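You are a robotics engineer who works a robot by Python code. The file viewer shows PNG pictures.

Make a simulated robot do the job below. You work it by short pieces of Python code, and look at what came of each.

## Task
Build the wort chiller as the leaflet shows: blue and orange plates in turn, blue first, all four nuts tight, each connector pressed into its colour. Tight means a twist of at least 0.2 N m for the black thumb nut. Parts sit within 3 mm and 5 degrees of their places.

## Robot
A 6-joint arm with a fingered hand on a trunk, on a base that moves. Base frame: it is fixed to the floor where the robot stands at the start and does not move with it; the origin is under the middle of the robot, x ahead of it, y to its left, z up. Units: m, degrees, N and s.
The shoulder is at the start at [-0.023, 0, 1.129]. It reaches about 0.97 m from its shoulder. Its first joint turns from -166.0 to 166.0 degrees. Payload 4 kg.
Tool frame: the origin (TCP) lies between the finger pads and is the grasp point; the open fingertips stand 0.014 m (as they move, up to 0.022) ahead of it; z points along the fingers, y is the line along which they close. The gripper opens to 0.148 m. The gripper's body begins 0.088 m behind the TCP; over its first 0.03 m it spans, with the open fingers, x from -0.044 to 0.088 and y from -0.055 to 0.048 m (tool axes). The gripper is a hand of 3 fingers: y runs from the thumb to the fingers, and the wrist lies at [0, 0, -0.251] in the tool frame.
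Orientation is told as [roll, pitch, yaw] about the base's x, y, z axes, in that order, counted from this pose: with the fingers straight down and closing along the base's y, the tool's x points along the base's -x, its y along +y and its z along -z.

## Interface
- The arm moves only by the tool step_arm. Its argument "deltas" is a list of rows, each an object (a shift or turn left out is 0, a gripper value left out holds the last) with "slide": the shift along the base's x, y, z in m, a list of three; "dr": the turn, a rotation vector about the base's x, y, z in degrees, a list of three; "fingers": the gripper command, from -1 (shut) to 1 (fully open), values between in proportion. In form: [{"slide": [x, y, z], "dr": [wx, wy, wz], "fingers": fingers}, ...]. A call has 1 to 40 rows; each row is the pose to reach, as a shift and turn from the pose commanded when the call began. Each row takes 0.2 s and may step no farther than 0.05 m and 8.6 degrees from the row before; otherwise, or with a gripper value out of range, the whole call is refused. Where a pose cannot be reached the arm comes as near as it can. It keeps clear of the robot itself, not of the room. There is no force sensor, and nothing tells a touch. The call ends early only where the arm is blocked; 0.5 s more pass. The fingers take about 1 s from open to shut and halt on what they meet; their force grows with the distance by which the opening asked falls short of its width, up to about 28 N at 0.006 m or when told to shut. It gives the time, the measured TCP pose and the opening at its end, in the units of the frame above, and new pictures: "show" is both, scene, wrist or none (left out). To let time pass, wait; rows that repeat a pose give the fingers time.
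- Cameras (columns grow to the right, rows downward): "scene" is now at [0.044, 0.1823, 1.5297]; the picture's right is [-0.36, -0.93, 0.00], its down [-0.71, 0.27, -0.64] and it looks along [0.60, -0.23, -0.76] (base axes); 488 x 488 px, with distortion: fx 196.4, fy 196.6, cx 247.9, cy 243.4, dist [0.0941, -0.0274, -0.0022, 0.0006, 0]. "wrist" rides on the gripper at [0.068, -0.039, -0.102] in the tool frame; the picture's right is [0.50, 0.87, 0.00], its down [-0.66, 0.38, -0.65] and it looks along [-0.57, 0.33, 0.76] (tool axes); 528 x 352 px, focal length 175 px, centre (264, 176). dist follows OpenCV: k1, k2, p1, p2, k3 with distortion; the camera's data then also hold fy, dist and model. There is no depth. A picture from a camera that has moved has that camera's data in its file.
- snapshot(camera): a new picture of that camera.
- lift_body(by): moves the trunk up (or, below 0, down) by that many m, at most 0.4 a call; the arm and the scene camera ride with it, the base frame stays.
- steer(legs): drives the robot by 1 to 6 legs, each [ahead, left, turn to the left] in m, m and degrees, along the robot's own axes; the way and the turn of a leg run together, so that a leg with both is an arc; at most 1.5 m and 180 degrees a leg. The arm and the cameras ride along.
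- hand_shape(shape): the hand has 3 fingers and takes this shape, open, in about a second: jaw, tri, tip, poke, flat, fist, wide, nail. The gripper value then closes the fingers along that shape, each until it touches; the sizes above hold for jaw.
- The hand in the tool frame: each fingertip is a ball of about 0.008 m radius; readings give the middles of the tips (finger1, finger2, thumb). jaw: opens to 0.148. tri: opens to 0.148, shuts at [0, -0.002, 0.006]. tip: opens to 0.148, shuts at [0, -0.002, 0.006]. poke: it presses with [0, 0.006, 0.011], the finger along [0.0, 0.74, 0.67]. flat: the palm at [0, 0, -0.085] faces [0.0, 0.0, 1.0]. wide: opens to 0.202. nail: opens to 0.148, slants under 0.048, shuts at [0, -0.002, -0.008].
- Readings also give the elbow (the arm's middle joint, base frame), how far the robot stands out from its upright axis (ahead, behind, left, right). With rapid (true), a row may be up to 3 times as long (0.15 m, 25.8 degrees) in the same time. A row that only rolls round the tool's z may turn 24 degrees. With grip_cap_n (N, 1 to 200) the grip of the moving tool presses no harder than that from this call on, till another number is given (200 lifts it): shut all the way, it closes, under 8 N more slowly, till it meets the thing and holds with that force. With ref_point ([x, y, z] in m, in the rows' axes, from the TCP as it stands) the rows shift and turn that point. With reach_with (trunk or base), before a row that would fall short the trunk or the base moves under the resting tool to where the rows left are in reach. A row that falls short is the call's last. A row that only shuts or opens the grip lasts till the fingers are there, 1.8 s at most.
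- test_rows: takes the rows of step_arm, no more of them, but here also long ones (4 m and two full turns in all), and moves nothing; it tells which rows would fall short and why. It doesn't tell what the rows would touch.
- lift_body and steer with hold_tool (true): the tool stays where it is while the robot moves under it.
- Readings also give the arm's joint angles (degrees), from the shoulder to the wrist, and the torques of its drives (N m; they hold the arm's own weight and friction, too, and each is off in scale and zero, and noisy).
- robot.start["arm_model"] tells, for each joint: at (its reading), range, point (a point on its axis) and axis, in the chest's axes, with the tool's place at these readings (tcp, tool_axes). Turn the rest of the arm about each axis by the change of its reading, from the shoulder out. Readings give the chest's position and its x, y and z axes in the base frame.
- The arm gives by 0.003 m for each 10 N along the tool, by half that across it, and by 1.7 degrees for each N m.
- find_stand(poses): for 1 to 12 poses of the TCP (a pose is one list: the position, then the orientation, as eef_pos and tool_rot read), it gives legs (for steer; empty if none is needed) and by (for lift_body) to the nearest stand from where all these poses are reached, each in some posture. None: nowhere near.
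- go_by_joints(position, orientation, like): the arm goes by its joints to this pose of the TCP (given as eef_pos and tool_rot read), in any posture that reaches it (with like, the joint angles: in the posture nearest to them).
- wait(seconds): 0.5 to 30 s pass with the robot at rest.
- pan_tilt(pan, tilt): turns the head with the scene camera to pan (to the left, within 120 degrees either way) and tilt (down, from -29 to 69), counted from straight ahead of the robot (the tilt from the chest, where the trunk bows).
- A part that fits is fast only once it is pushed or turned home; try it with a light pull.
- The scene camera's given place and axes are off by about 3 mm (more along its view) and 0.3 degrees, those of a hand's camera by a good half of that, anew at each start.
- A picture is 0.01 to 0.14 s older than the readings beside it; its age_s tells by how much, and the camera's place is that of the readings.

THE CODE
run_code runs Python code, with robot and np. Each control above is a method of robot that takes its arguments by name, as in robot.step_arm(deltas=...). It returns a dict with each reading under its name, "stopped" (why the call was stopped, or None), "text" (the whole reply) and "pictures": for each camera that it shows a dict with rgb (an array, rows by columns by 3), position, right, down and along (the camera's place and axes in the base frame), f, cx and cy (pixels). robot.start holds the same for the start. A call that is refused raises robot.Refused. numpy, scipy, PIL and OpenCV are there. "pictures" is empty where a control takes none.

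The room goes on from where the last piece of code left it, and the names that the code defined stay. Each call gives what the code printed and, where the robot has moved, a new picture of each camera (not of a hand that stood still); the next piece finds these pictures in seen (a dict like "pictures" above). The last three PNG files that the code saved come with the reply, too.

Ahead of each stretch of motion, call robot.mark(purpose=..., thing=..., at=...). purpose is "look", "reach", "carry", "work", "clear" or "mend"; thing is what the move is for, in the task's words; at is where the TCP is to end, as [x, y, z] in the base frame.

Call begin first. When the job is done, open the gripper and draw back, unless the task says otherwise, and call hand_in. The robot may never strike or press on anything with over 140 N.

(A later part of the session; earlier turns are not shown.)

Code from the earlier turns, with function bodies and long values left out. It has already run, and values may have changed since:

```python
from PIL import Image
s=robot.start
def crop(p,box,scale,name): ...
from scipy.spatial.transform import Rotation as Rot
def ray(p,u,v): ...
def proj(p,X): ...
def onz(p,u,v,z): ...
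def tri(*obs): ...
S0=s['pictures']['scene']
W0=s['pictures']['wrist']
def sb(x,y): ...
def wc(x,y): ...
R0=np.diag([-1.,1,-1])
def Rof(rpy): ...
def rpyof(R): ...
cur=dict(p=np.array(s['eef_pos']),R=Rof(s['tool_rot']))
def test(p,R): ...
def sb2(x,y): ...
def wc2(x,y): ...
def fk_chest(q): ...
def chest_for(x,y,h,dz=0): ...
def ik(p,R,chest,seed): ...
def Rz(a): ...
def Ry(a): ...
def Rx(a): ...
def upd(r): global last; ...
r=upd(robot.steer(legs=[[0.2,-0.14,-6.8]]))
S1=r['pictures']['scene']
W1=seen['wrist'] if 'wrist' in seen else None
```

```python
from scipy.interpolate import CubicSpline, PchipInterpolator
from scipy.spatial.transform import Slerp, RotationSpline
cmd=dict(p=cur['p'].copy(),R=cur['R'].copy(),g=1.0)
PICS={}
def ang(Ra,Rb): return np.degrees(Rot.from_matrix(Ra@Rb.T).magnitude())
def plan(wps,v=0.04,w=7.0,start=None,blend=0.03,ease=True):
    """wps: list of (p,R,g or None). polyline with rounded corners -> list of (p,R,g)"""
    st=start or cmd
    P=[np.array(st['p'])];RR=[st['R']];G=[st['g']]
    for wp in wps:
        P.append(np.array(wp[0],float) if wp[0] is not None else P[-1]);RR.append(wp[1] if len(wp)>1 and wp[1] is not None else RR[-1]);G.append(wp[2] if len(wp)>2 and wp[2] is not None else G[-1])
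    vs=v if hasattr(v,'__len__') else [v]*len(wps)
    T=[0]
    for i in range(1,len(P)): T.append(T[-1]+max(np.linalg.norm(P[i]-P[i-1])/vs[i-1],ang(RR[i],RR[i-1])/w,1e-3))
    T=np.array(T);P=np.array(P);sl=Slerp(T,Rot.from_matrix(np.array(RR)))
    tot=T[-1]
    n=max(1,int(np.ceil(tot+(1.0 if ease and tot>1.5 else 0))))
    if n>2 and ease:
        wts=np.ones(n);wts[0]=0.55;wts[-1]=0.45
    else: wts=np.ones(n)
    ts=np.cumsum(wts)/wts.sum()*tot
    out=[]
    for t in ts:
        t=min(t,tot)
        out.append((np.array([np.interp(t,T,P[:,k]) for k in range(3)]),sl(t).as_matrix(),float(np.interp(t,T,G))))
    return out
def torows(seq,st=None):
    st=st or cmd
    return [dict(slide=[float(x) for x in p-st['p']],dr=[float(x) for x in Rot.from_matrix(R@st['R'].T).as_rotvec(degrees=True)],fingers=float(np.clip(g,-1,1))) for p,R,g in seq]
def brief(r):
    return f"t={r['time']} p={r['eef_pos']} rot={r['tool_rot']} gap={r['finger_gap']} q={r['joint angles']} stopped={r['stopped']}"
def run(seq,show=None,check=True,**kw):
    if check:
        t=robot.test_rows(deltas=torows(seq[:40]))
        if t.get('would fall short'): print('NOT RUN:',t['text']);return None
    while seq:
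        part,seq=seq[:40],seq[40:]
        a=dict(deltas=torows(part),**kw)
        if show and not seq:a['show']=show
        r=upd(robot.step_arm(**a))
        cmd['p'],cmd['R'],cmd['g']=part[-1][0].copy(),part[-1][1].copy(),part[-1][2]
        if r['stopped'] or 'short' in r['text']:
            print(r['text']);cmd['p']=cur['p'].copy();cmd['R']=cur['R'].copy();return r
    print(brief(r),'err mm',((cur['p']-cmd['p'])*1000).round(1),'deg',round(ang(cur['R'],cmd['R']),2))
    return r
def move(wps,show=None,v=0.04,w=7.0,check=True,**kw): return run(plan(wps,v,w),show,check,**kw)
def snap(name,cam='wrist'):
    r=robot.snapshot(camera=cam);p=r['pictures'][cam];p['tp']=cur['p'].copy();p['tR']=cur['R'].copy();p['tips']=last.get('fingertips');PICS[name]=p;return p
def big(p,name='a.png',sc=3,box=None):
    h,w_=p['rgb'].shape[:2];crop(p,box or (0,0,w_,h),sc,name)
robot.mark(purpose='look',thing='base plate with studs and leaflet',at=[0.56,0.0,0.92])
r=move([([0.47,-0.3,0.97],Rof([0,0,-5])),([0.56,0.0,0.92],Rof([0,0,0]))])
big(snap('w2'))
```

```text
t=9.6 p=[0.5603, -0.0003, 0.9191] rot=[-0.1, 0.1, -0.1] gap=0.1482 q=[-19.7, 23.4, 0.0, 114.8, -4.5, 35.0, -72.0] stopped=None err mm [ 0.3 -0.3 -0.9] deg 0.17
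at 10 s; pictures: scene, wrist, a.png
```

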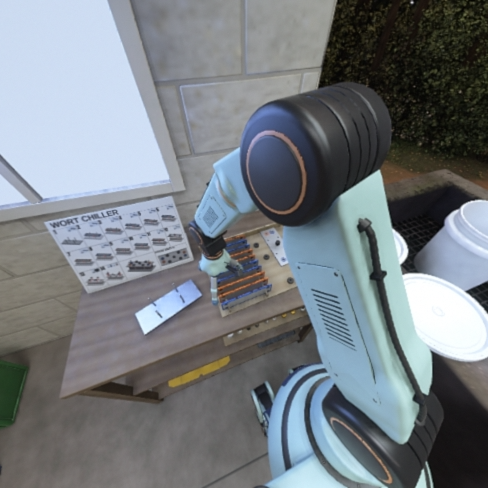

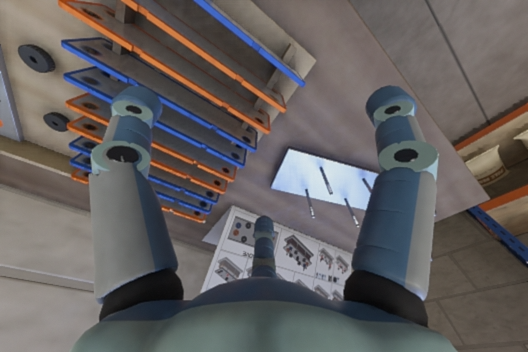

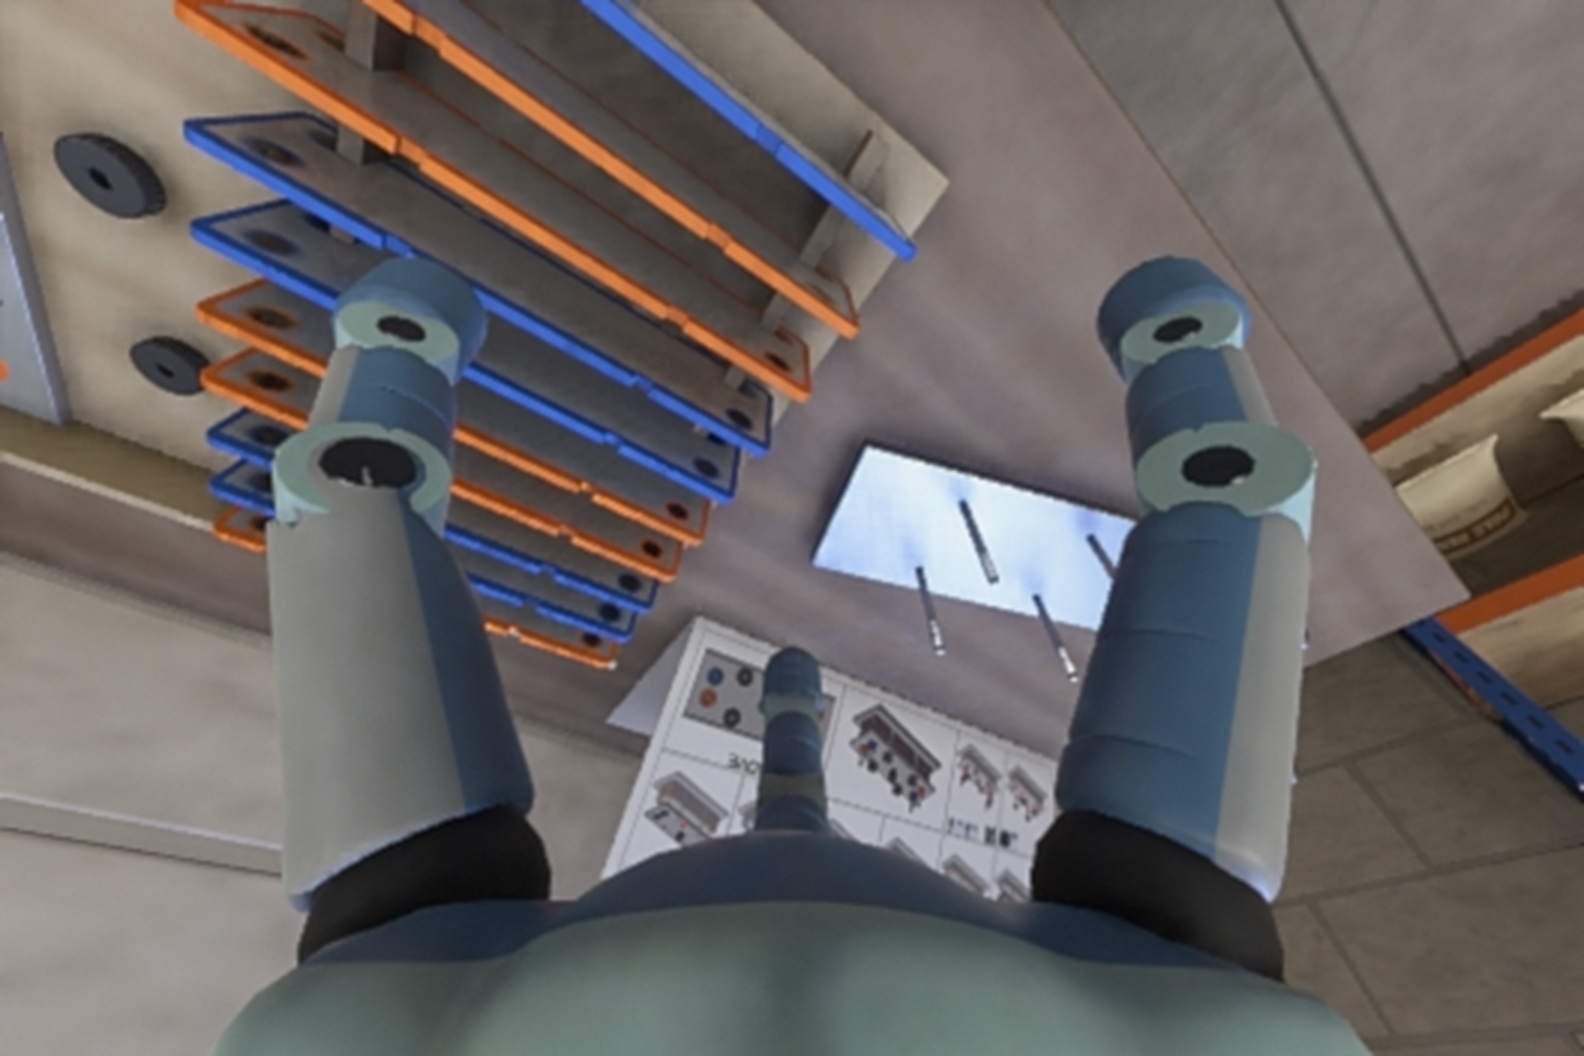

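```python
robot.mark(purpose='look',thing='base plate with studs and leaflet',at=[0.655,0.2,0.89])
r=move([([0.655,0.2,0.89],Rz(-17)@Ry(-8)@Rz(-30)@Rz(30)@Rz(-0)@Rof([0,0,0]))])
big(snap('w3'))
```

```text
t=11.4 p=[0.6536, 0.2019, 0.8907] rot=[-0.1, -7.9, -16.9] gap=0.1482 q=[-38.4, 44.0, 0.0, 82.3, -15.5, 43.9, -29.7] stopped=None err mm [-1.4  1.9  0.7] deg 0.17
at 11 s; pictures: scene, wrist, a.png
```

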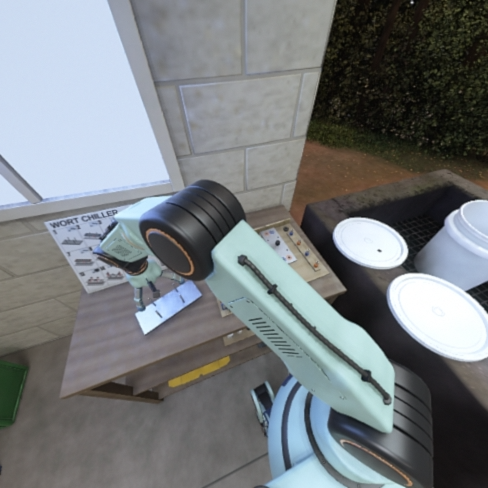

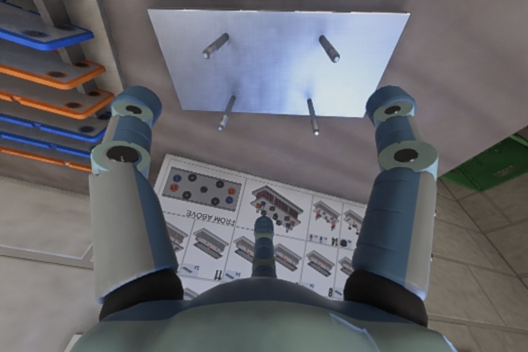

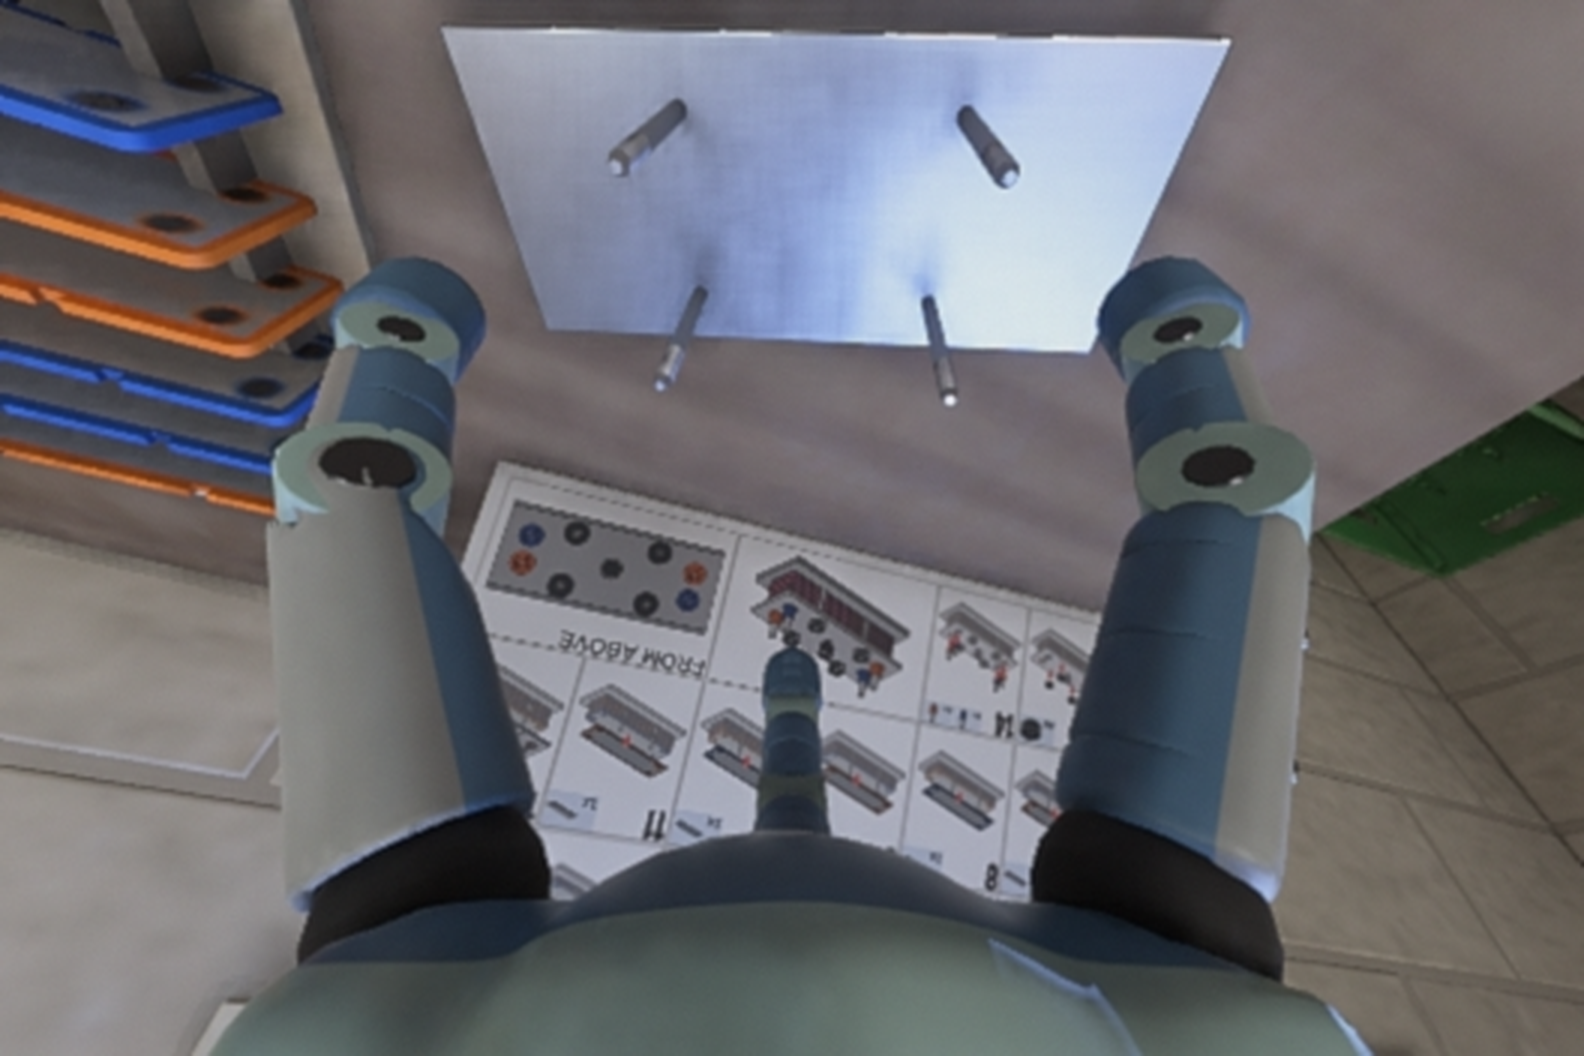

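```python
def snap(name,cam='wrist'):
    r=robot.snapshot(camera=cam);p=r['pictures'][cam]
    if 'eef_pos' in r: upd(r)
    p['tp']=cur['p'].copy();p['tR']=cur['R'].copy();p['tips']=last.get('fingertips');PICS[name]=p;return p
p=PICS['w3'];CO=p['tR'].T@(p['position']-p['tp']);CR=p['tR'].T@np.array([p['right'],p['down'],p['along']]).T
print(CO,CR)
for k in ('w2',):
    p=PICS[k];print(p['tR'].T@(p['position']-p['tp']))
print(W0['position']-np.array(s['eef_pos']))
CO=np.array([0.0677,-0.0392,-0.1025])
def vcam(p,R):
    M=R@CR;return dict(position=p+R@CO,right=M[:,0],down=M[:,1],along=M[:,2],f=174.7,cx=264.,cy=176.)
LF=np.array([[0.9906,0.469,1.0217],[0.9425,0.0482,1.0338],[0.7959,0.0583,0.77],[0.8279,0.4722,0.77]])
Rl=Rz(-4)@Ry(-40)@Rz(-30)@R0
for pp in ([0.79,0.27,0.99],[0.8,0.24,0.99]):
    c=vcam(np.array(pp),Rl);print(c['position'],proj(c,LF).round(0))
    t=robot.test_rows(deltas=torows([(np.array(pp),Rl,1)]));print(t['text'])
```

```text
[ 0.0676 -0.0402 -0.1002] [[ 0.5027 -0.6539 -0.5654]
 [ 0.8645  0.3807  0.3282]
 [ 0.0006 -0.6538  0.7566]]
[ 0.0677 -0.0388 -0.1018]
[-0.0677 -0.0399  0.1027]
[0.6645 0.2787 1.0182] [[384. 207.]
 [135. 213.]
 [ 64. -35.]
 [455. -30.]]
every row is in reach
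fingertips at the last pose, as now bent (base frame): [[0.768, 0.342, 0.959], [0.857, 0.265, 1.038], [0.758, 0.201, 0.959]]
[0.6745 0.2487 1.0182] [[406. 207.]
 [148. 214.]
 [ 80. -52.]
 [497. -45.]]
every row is in reach
fingertips at the last pose, as now bent (base frame): [[0.778, 0.312, 0.959], [0.867, 0.235, 1.038], [0.768, 0.171, 0.959]]
at 11 s; pictures: scene, wrist
```

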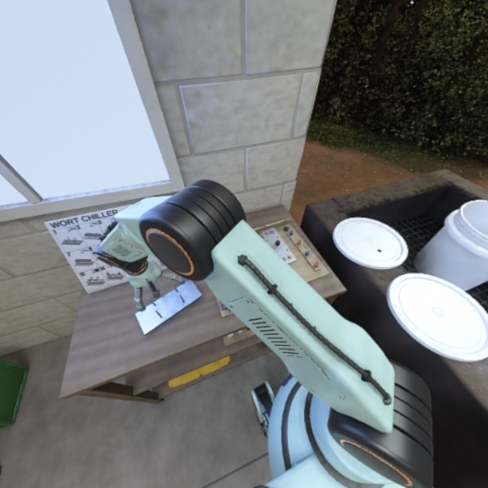

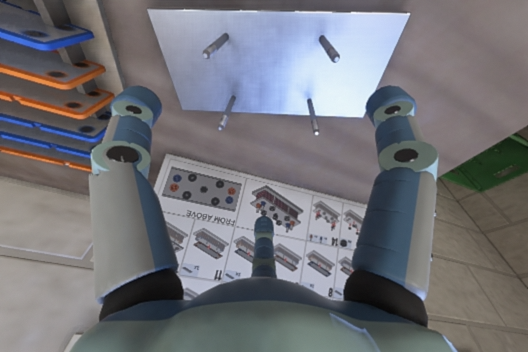

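```python
CO=np.array([0.068,-0.039,-0.102])
def camtcp(p):
    M=np.array([p['right'],p['down'],p['along']]).T;R=Rot.from_matrix(M@CR.T).as_matrix();return p['position']-R@CO,R
for k in ('w2','w3'): print(camtcp(PICS[k])[0],PICS[k]['tp'])
Rl=Rz(-4)@Ry(-33)@Rz(-30)@R0
print(proj(vcam(np.array([0.79,0.27,0.96]),Rl),LF).round(0))
robot.mark(purpose='look',thing='leaflet',at=[0.79,0.27,0.96])
r=move([([0.79,0.27,0.96],Rl)])
p=snap('w4');print(camtcp(p)[0])
Image.fromarray(p['rgb'][::-1,::-1]).resize((1584,1056),Image.LANCZOS).save('a.png')
```

```text
[ 0.5606 -0.      0.9189] [ 0.5603 -0.0003  0.9191]
[0.6539 0.2006 0.8889] [0.6536 0.2019 0.8907]
[[391. 239.]
 [126. 247.]
 [ 81.  15.]
 [439.  20.]]
t=13.0 p=[0.79, 0.2709, 0.9593] rot=[18.0, -28.1, -38.6] gap=0.1482 q=[-42.1, 51.9, 0.0, 60.5, -39.4, 42.1, 4.8] stopped=None err mm [ 0.   0.9 -0.7] deg 0.07
[0.7896 0.2725 0.9603]
at 13 s; pictures: scene, wrist, a.png
```

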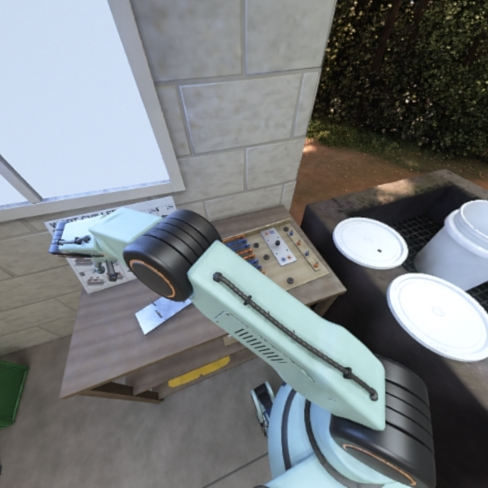

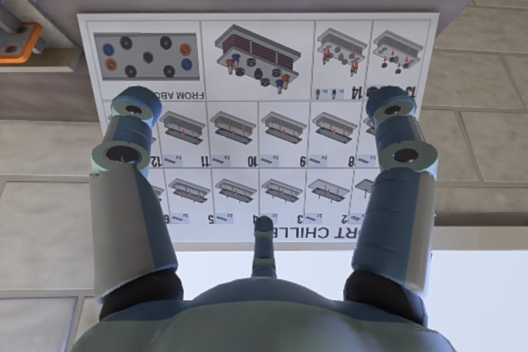

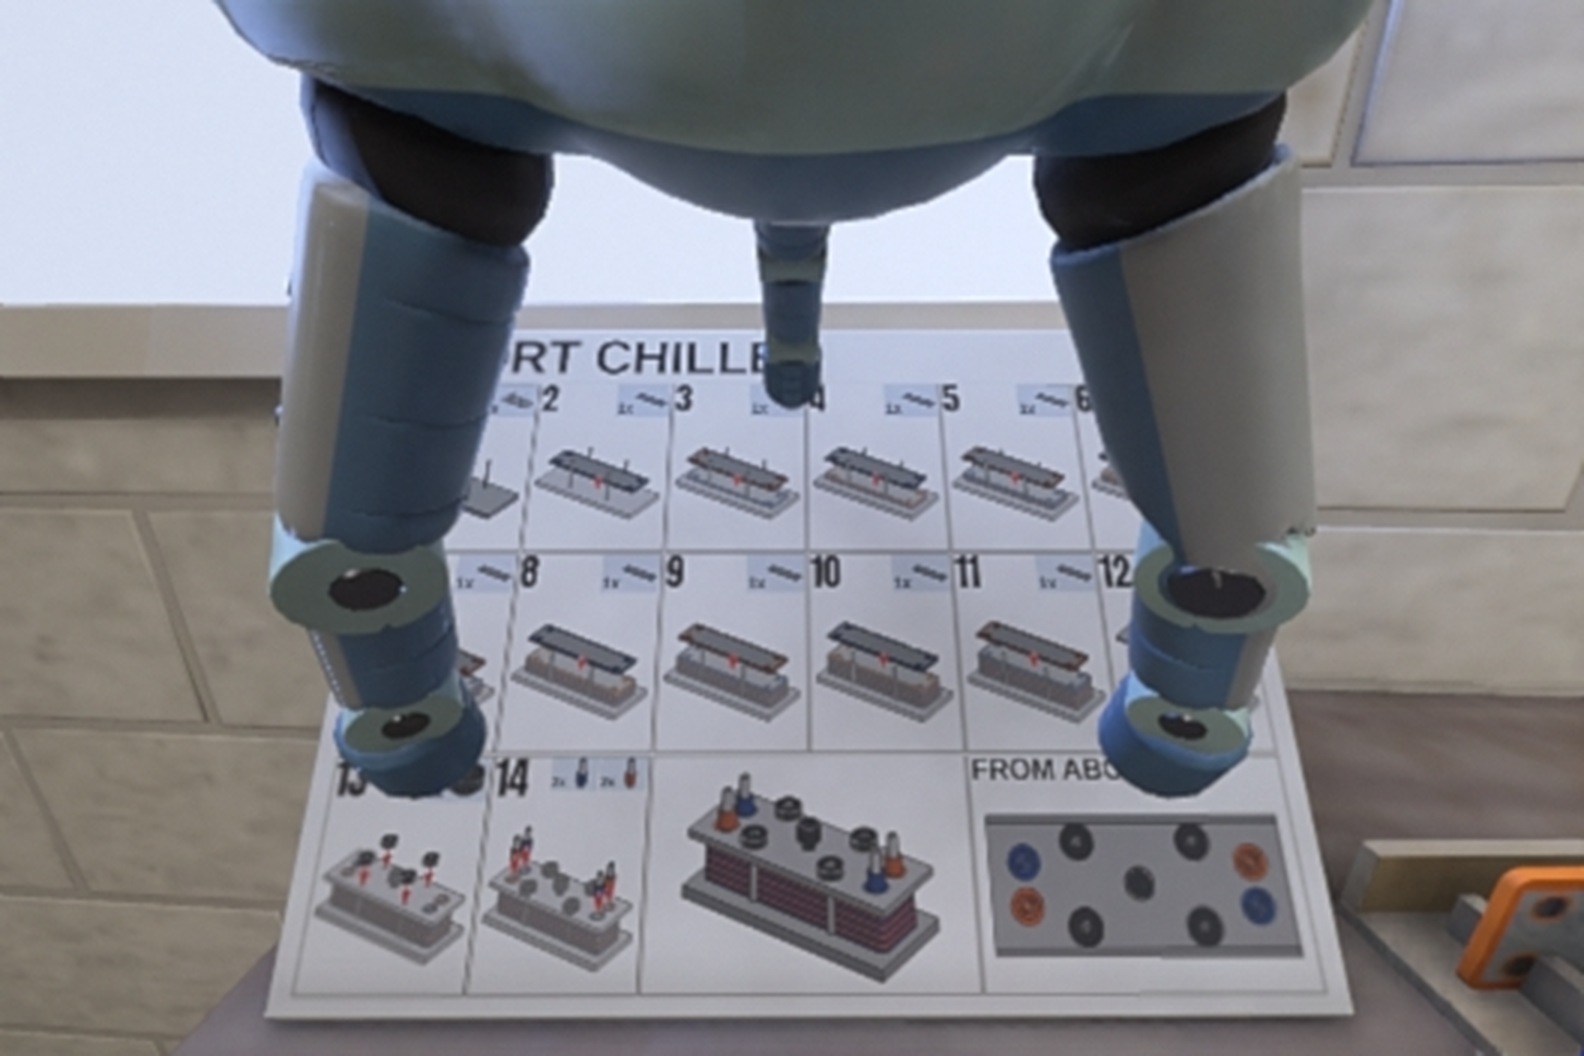

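```python
im=PICS['w4']['rgb'][::-1,::-1].copy()
crop(im,(170,125,370,250),8,'a.png')
crop(im,(100,250,450,340),5,'b.png')
crop(PICS['w2'],(40,0,320,230),5,'c.png')
```

```text
at 13 s; pictures: a.png, b.png, c.png
```

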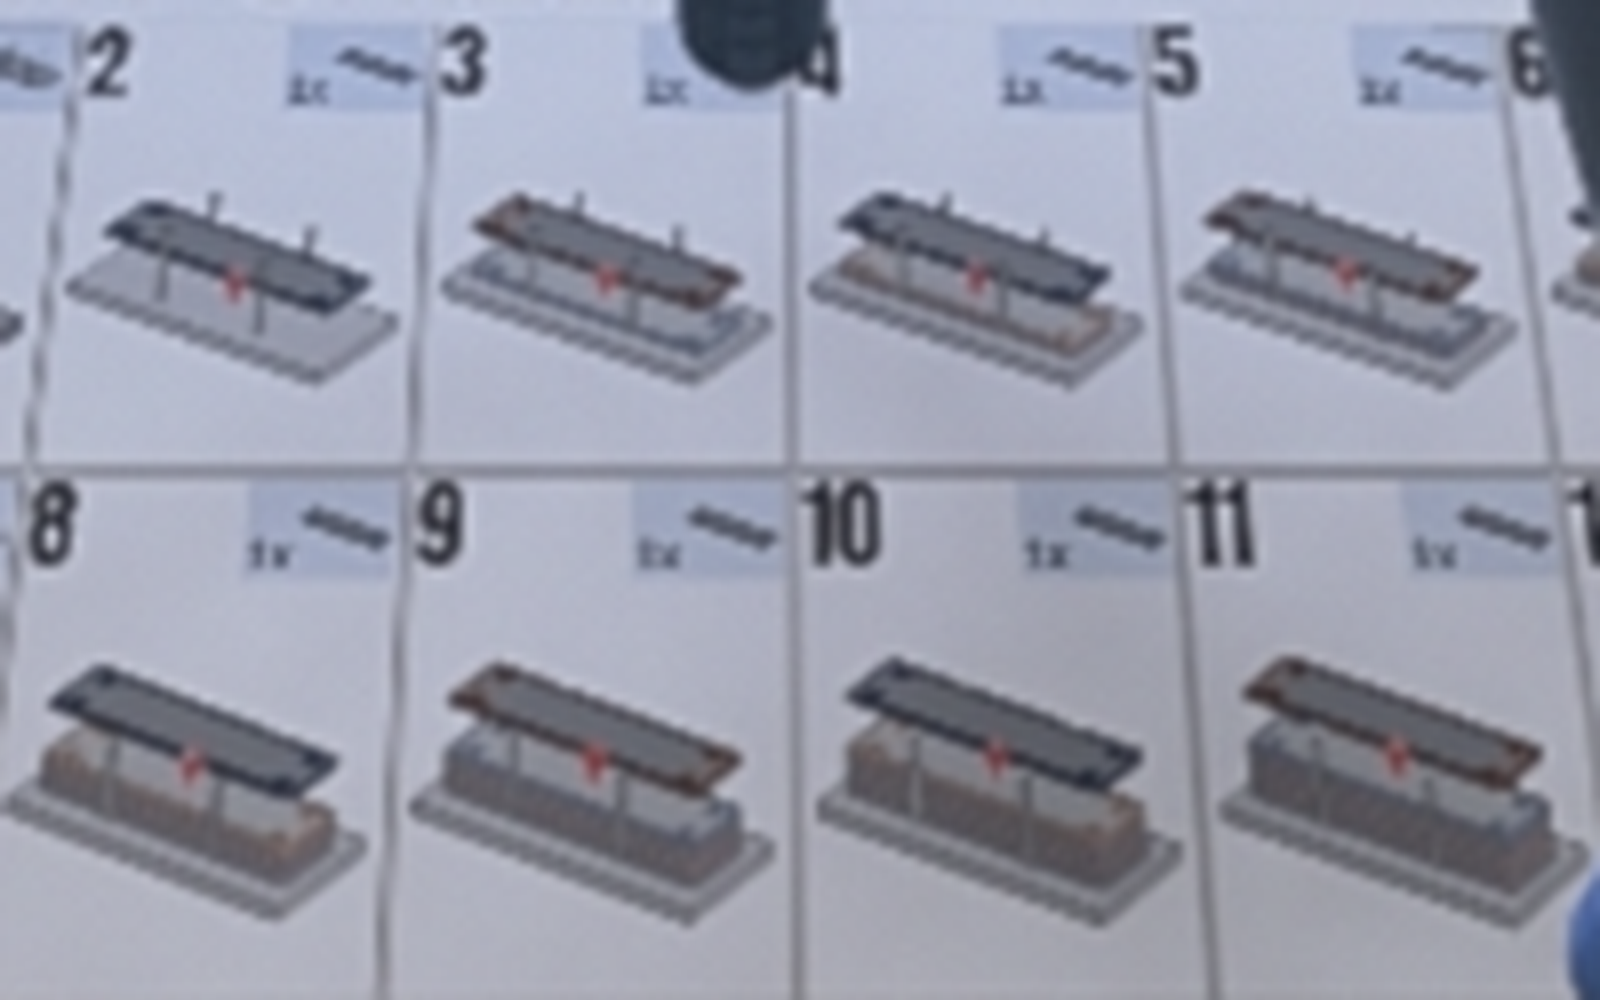

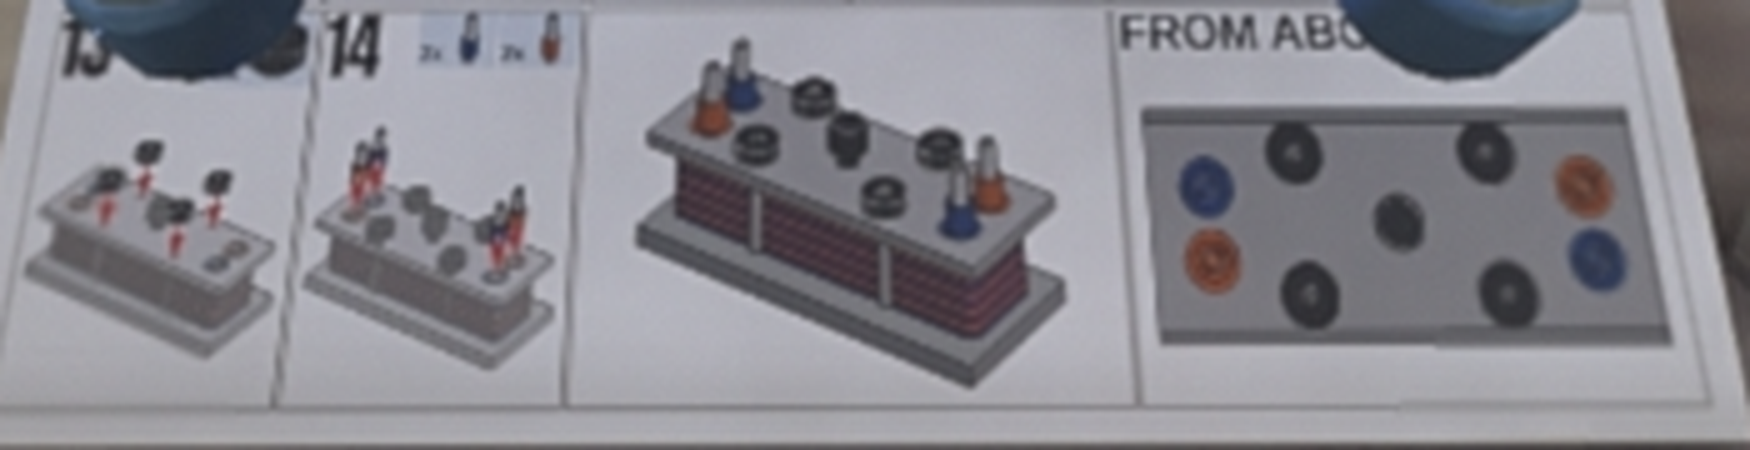

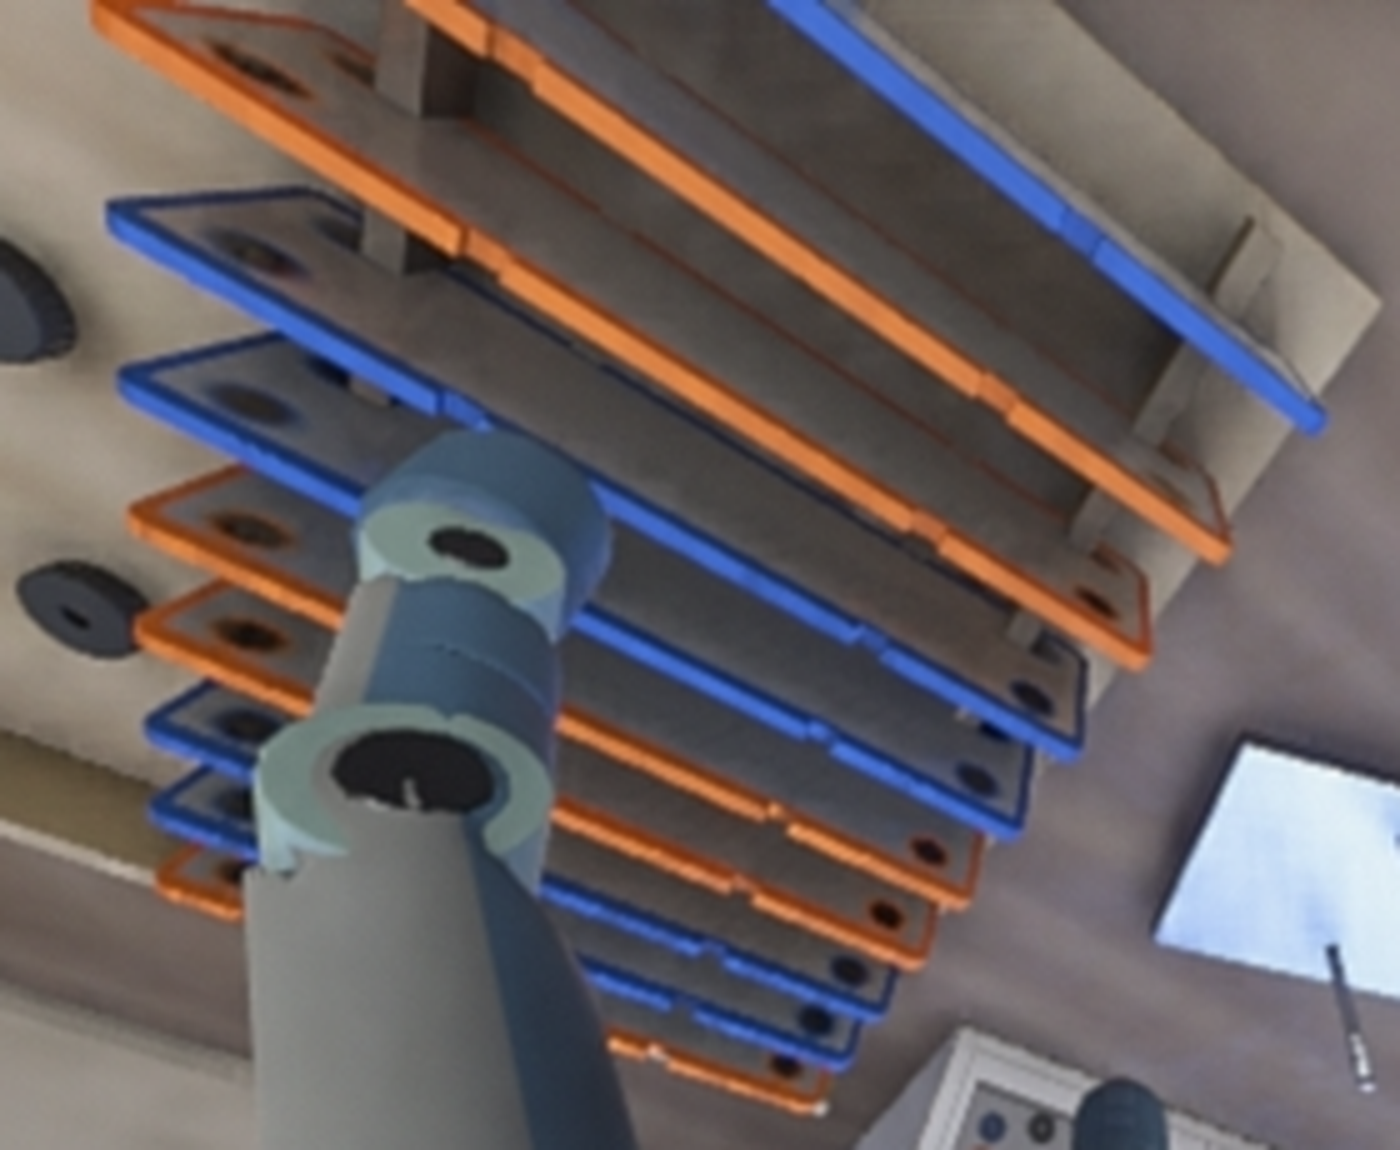

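```python
from PIL import ImageDraw
def zoom(p,box,sc,name='a.png',pts=None,lines=None,step=10,gain=1.0):
    rgb=p['rgb'] if isinstance(p,dict) else p
    if gain!=1: rgb=np.clip(rgb*gain,0,255).astype(np.uint8)
    im=Image.fromarray(rgb).crop(box);im=im.resize((im.width*sc,im.height*sc),Image.BICUBIC);d=ImageDraw.Draw(im)
    for u in range(-(-box[0]//step)*step,box[2],step):
        x=(u-box[0])*sc;d.line([x,0,x,8],fill=(255,255,0));d.text((x+2,8),str(u),fill=(255,255,0))
    for v in range(-(-box[1]//step)*step,box[3],step):
        y=(v-box[1])*sc;d.line([0,y,8,y],fill=(255,255,0));d.text((10,y-5),str(v),fill=(255,255,0))
    if pts is not None:
        for u,v in pts:
            x,y=(u-box[0])*sc,(v-box[1])*sc;d.line([x-5,y,x+5,y],fill=(0,255,0));d.line([x,y-5,x,y+5],fill=(0,255,0))
    if lines is not None:
        for L in lines: d.line([((u-box[0])*sc,(v-box[1])*sc) for u,v in L],fill=(0,255,0))
    im.save(name)
zoom(PICS['w3'],(140,0,280,140),10,'a.png');zoom(PICS['w3'],(280,0,420,140),10,'b.png');zoom(PICS['w2'],(260,135,390,240),10,'c.png')
```

```text
at 13 s; pictures: a.png, b.png, c.png
```

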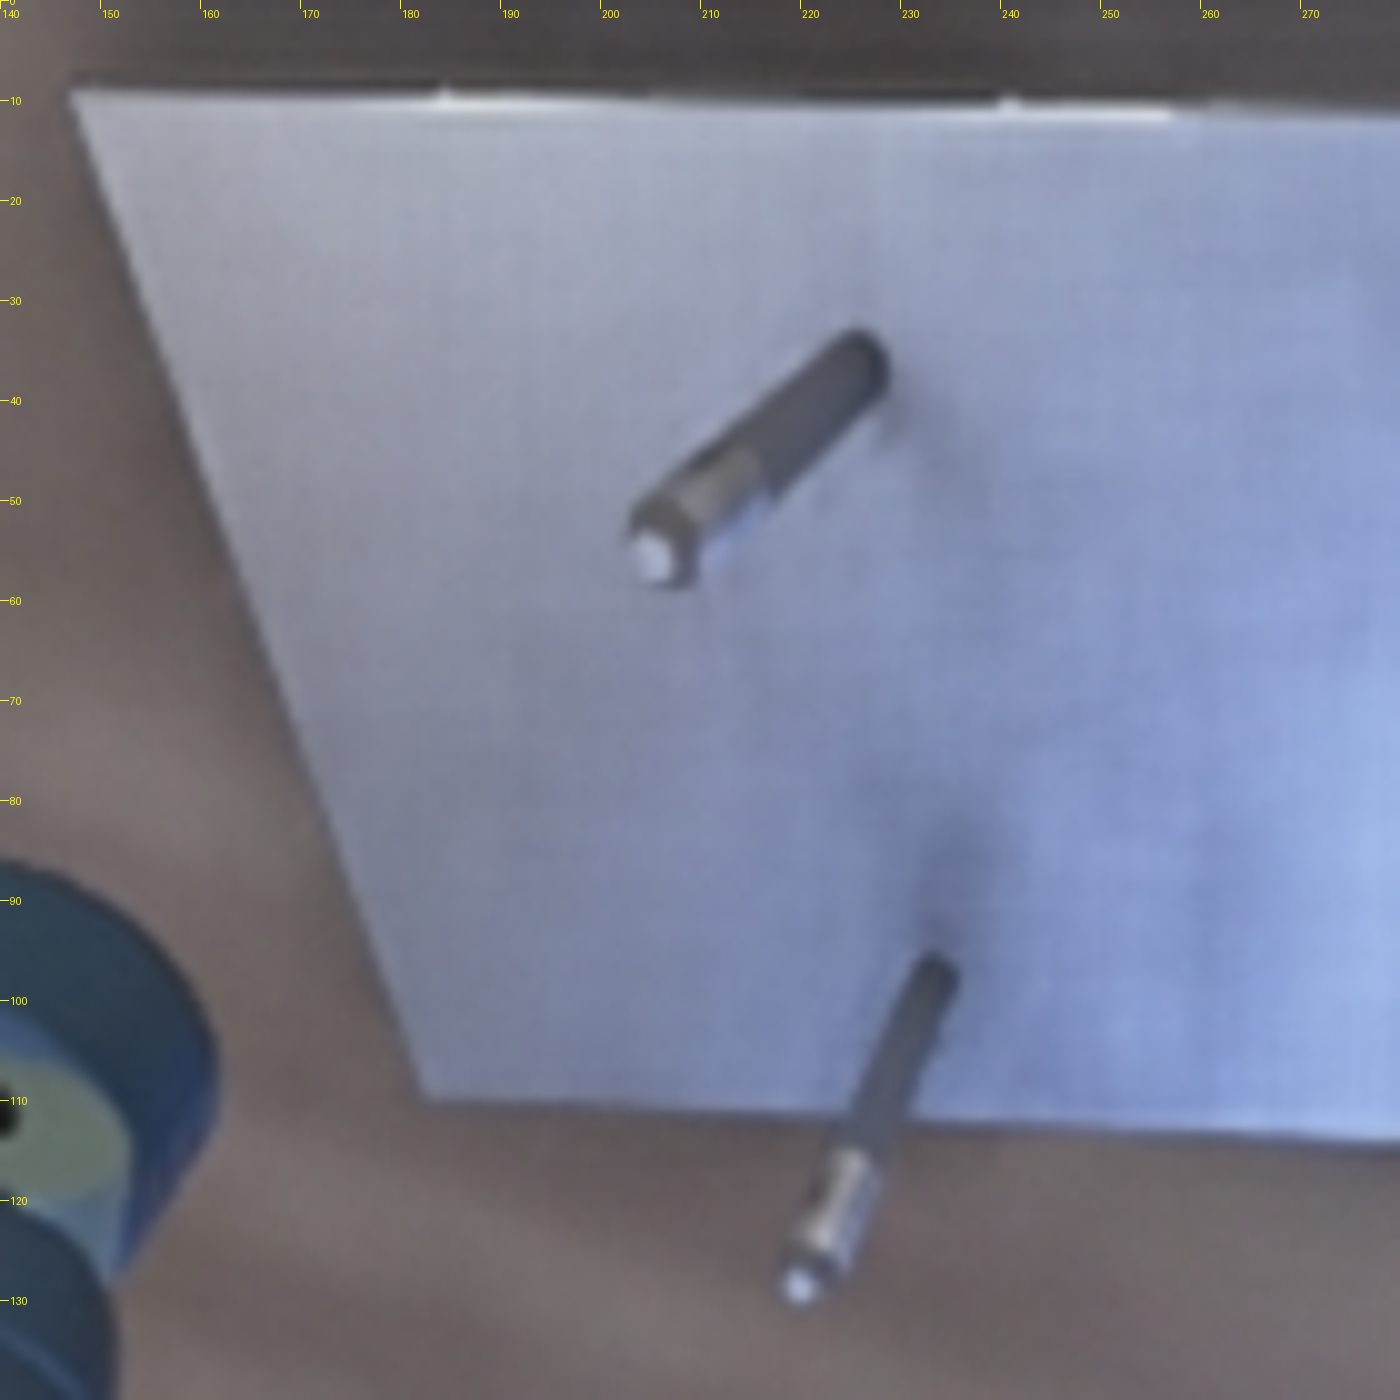

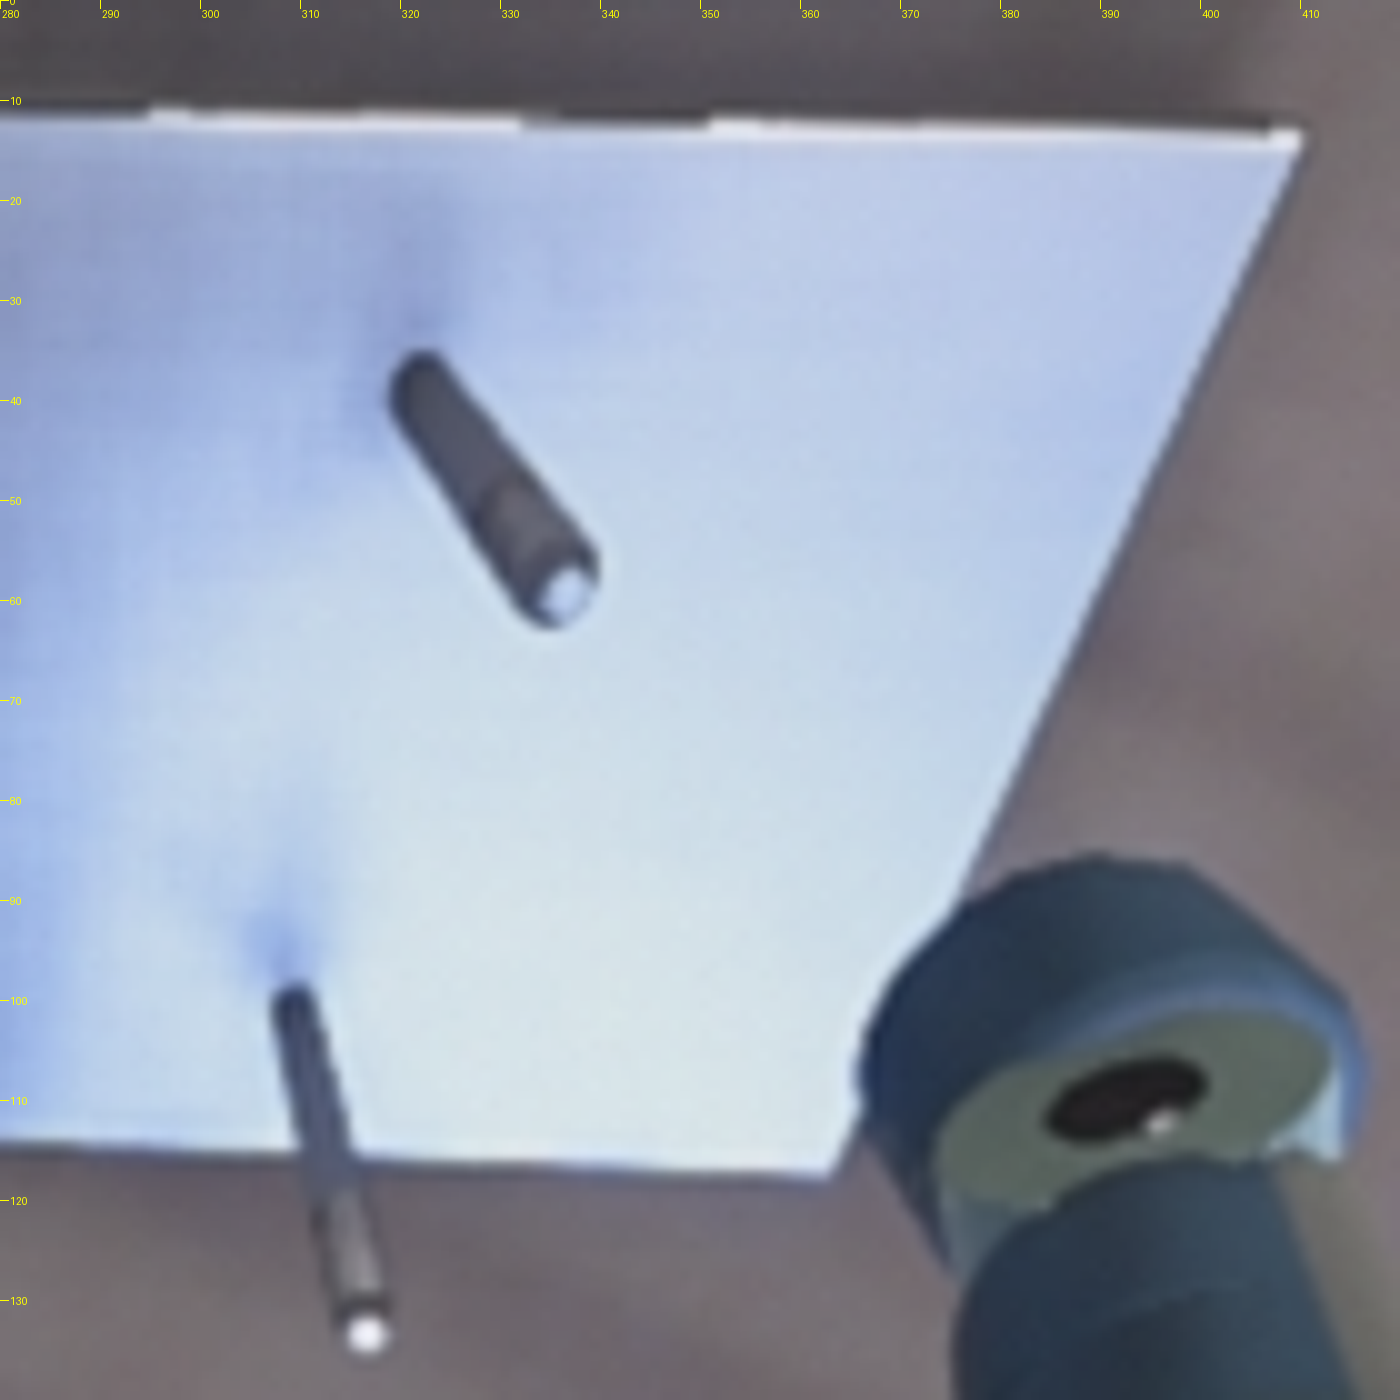

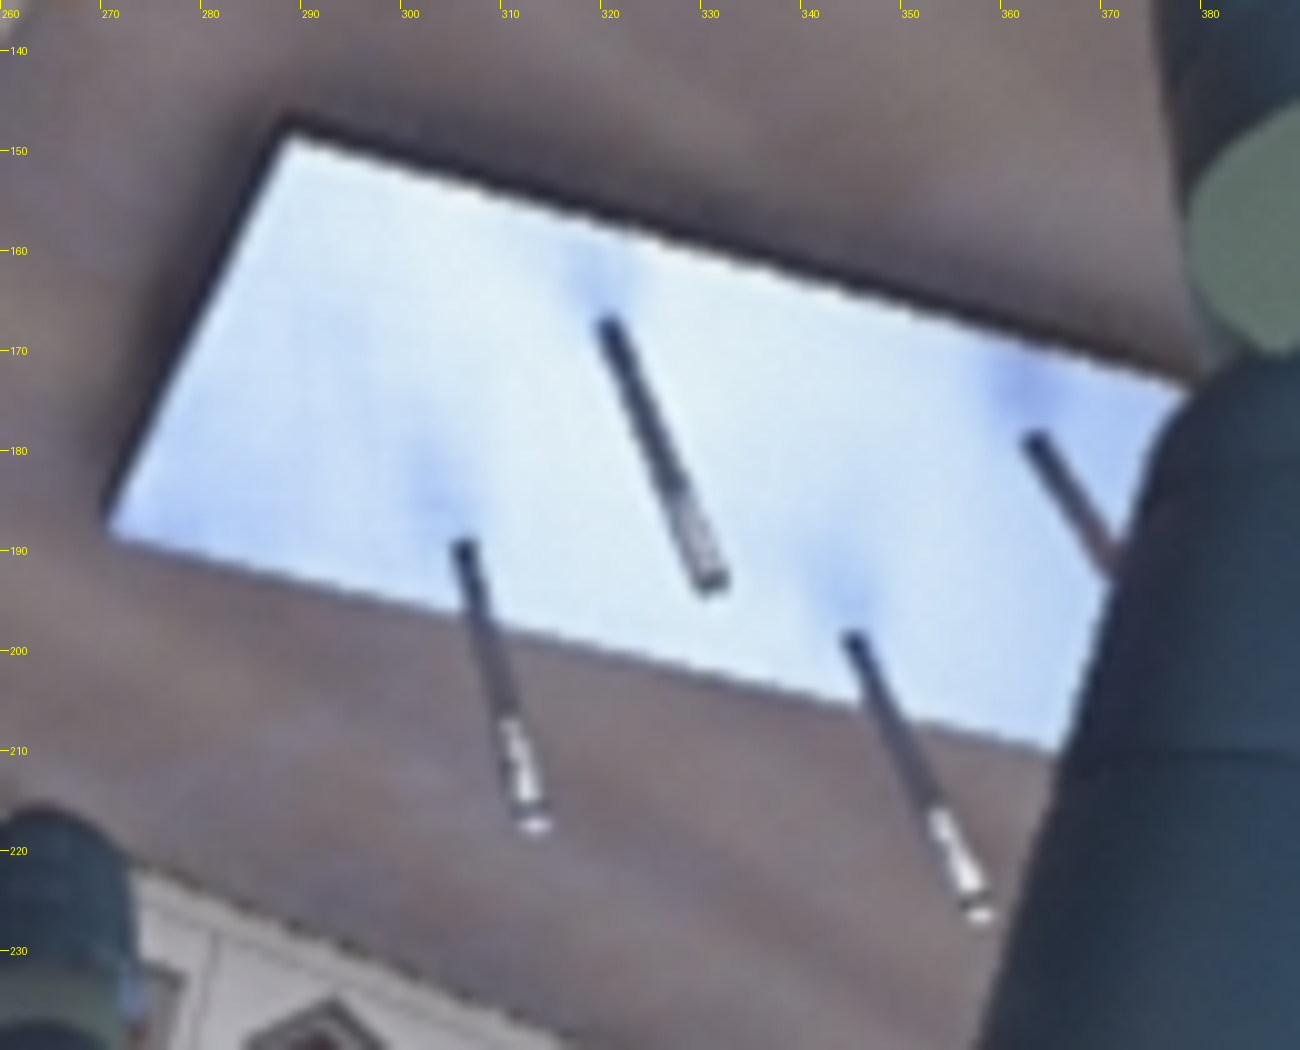

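```python
OB={'w3':dict(A=(147.0,9.1),B=(410.6,13.2),C=(363.2,118.0),D=(182.5,109.8),s1=(225.9,36.6),s2=(322.0,38.9),s3=(233.4,97.5),s4=(309.3,100.5),t1=(205.1,55.8),t2=(336.6,59.4),t3=(219.9,128.4),t4=(316.7,133.4)),
'w2':dict(A=(288.8,148.2),D=(270.3,188.3),s1=(320.8,167.4),s2=(363.3,179.0),s3=(306.3,189.7),s4=(345.2,198.8),t1=(331.5,194.5),t3=(313.4,217.4),t4=(357.9,226.3))}
X={}
for k in OB['w2']:
    X[k],e=tri((PICS['w2'],*OB['w2'][k]),(PICS['w3'],*OB['w3'][k]));print(k,X[k],e)
zb=np.mean([X[k][2] for k in ('A','D','s1','s2','s3','s4')]);zt=np.mean([X[k][2] for k in ('t1','t3','t4')])
Y={k:onz(PICS['w3'],*v,zt if k[0]=='t' else zb) for k,v in OB['w3'].items()}
for k in Y:print(k,Y[k])
for a,b in [('A','B'),('D','C'),('A','D'),('B','C'),('s1','s2'),('s3','s4'),('s1','s3'),('s2','s4'),('t1','t2'),('t3','t4'),('t1','t3'),('t2','t4')]:
    d=Y[b]-Y[a];print(a,b,round(np.linalg.norm(d),4),round(np.degrees(np.arctan2(d[1],d[0])),2))
zoom(PICS['w3'],(0,0,140,180),8,'a.png')
```

```text
A [0.6057 0.0735 0.7723] [0.0006, 0.0006]
D [0.6981 0.0945 0.774 ] [0.0003, 0.0003]
s1 [0.6083 0.1451 0.7747] [0.0003, 0.0003]
s2 [0.5887 0.2327 0.7756] [0.0001, 0.0001]
s3 [0.6643 0.1577 0.7757] [0.0003, 0.0003]
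s4 [0.6446 0.2446 0.7763] [0.0002, 0.0002]
t1 [0.6085 0.145  0.8406] [0.0002, 0.0002]
t3 [0.6644 0.1576 0.8418] [0.0003, 0.0003]
t4 [0.6453 0.2449 0.8416] [0.0001, 0.0001]
A [0.6058 0.0747 0.7747]
B [0.5561 0.2954 0.7747]
C [0.6483 0.3171 0.7747]
D [0.6973 0.095  0.7747]
s1 [0.6086 0.145  0.7747]
s2 [0.5889 0.2328 0.7747]
s3 [0.6645 0.1576 0.7747]
s4 [0.645  0.245  0.7747]
t1 [0.6085 0.1451 0.8413]
t2 [0.5888 0.2324 0.8413]
t3 [0.6644 0.1576 0.8413]
t4 [0.6454 0.2451 0.8413]
A B 0.2262 102.68
D C 0.2274 102.42
A D 0.0937 12.53
B C 0.0947 13.23
s1 s2 0.09 102.6
s3 s4 0.0896 102.56
s1 s3 0.0573 12.71
s2 s4 0.0574 12.28
t1 t2 0.0894 102.67
t3 t4 0.0895 102.27
t1 t3 0.0573 12.55
t2 t4 0.0579 12.64
at 13 s; pictures: a.png
```

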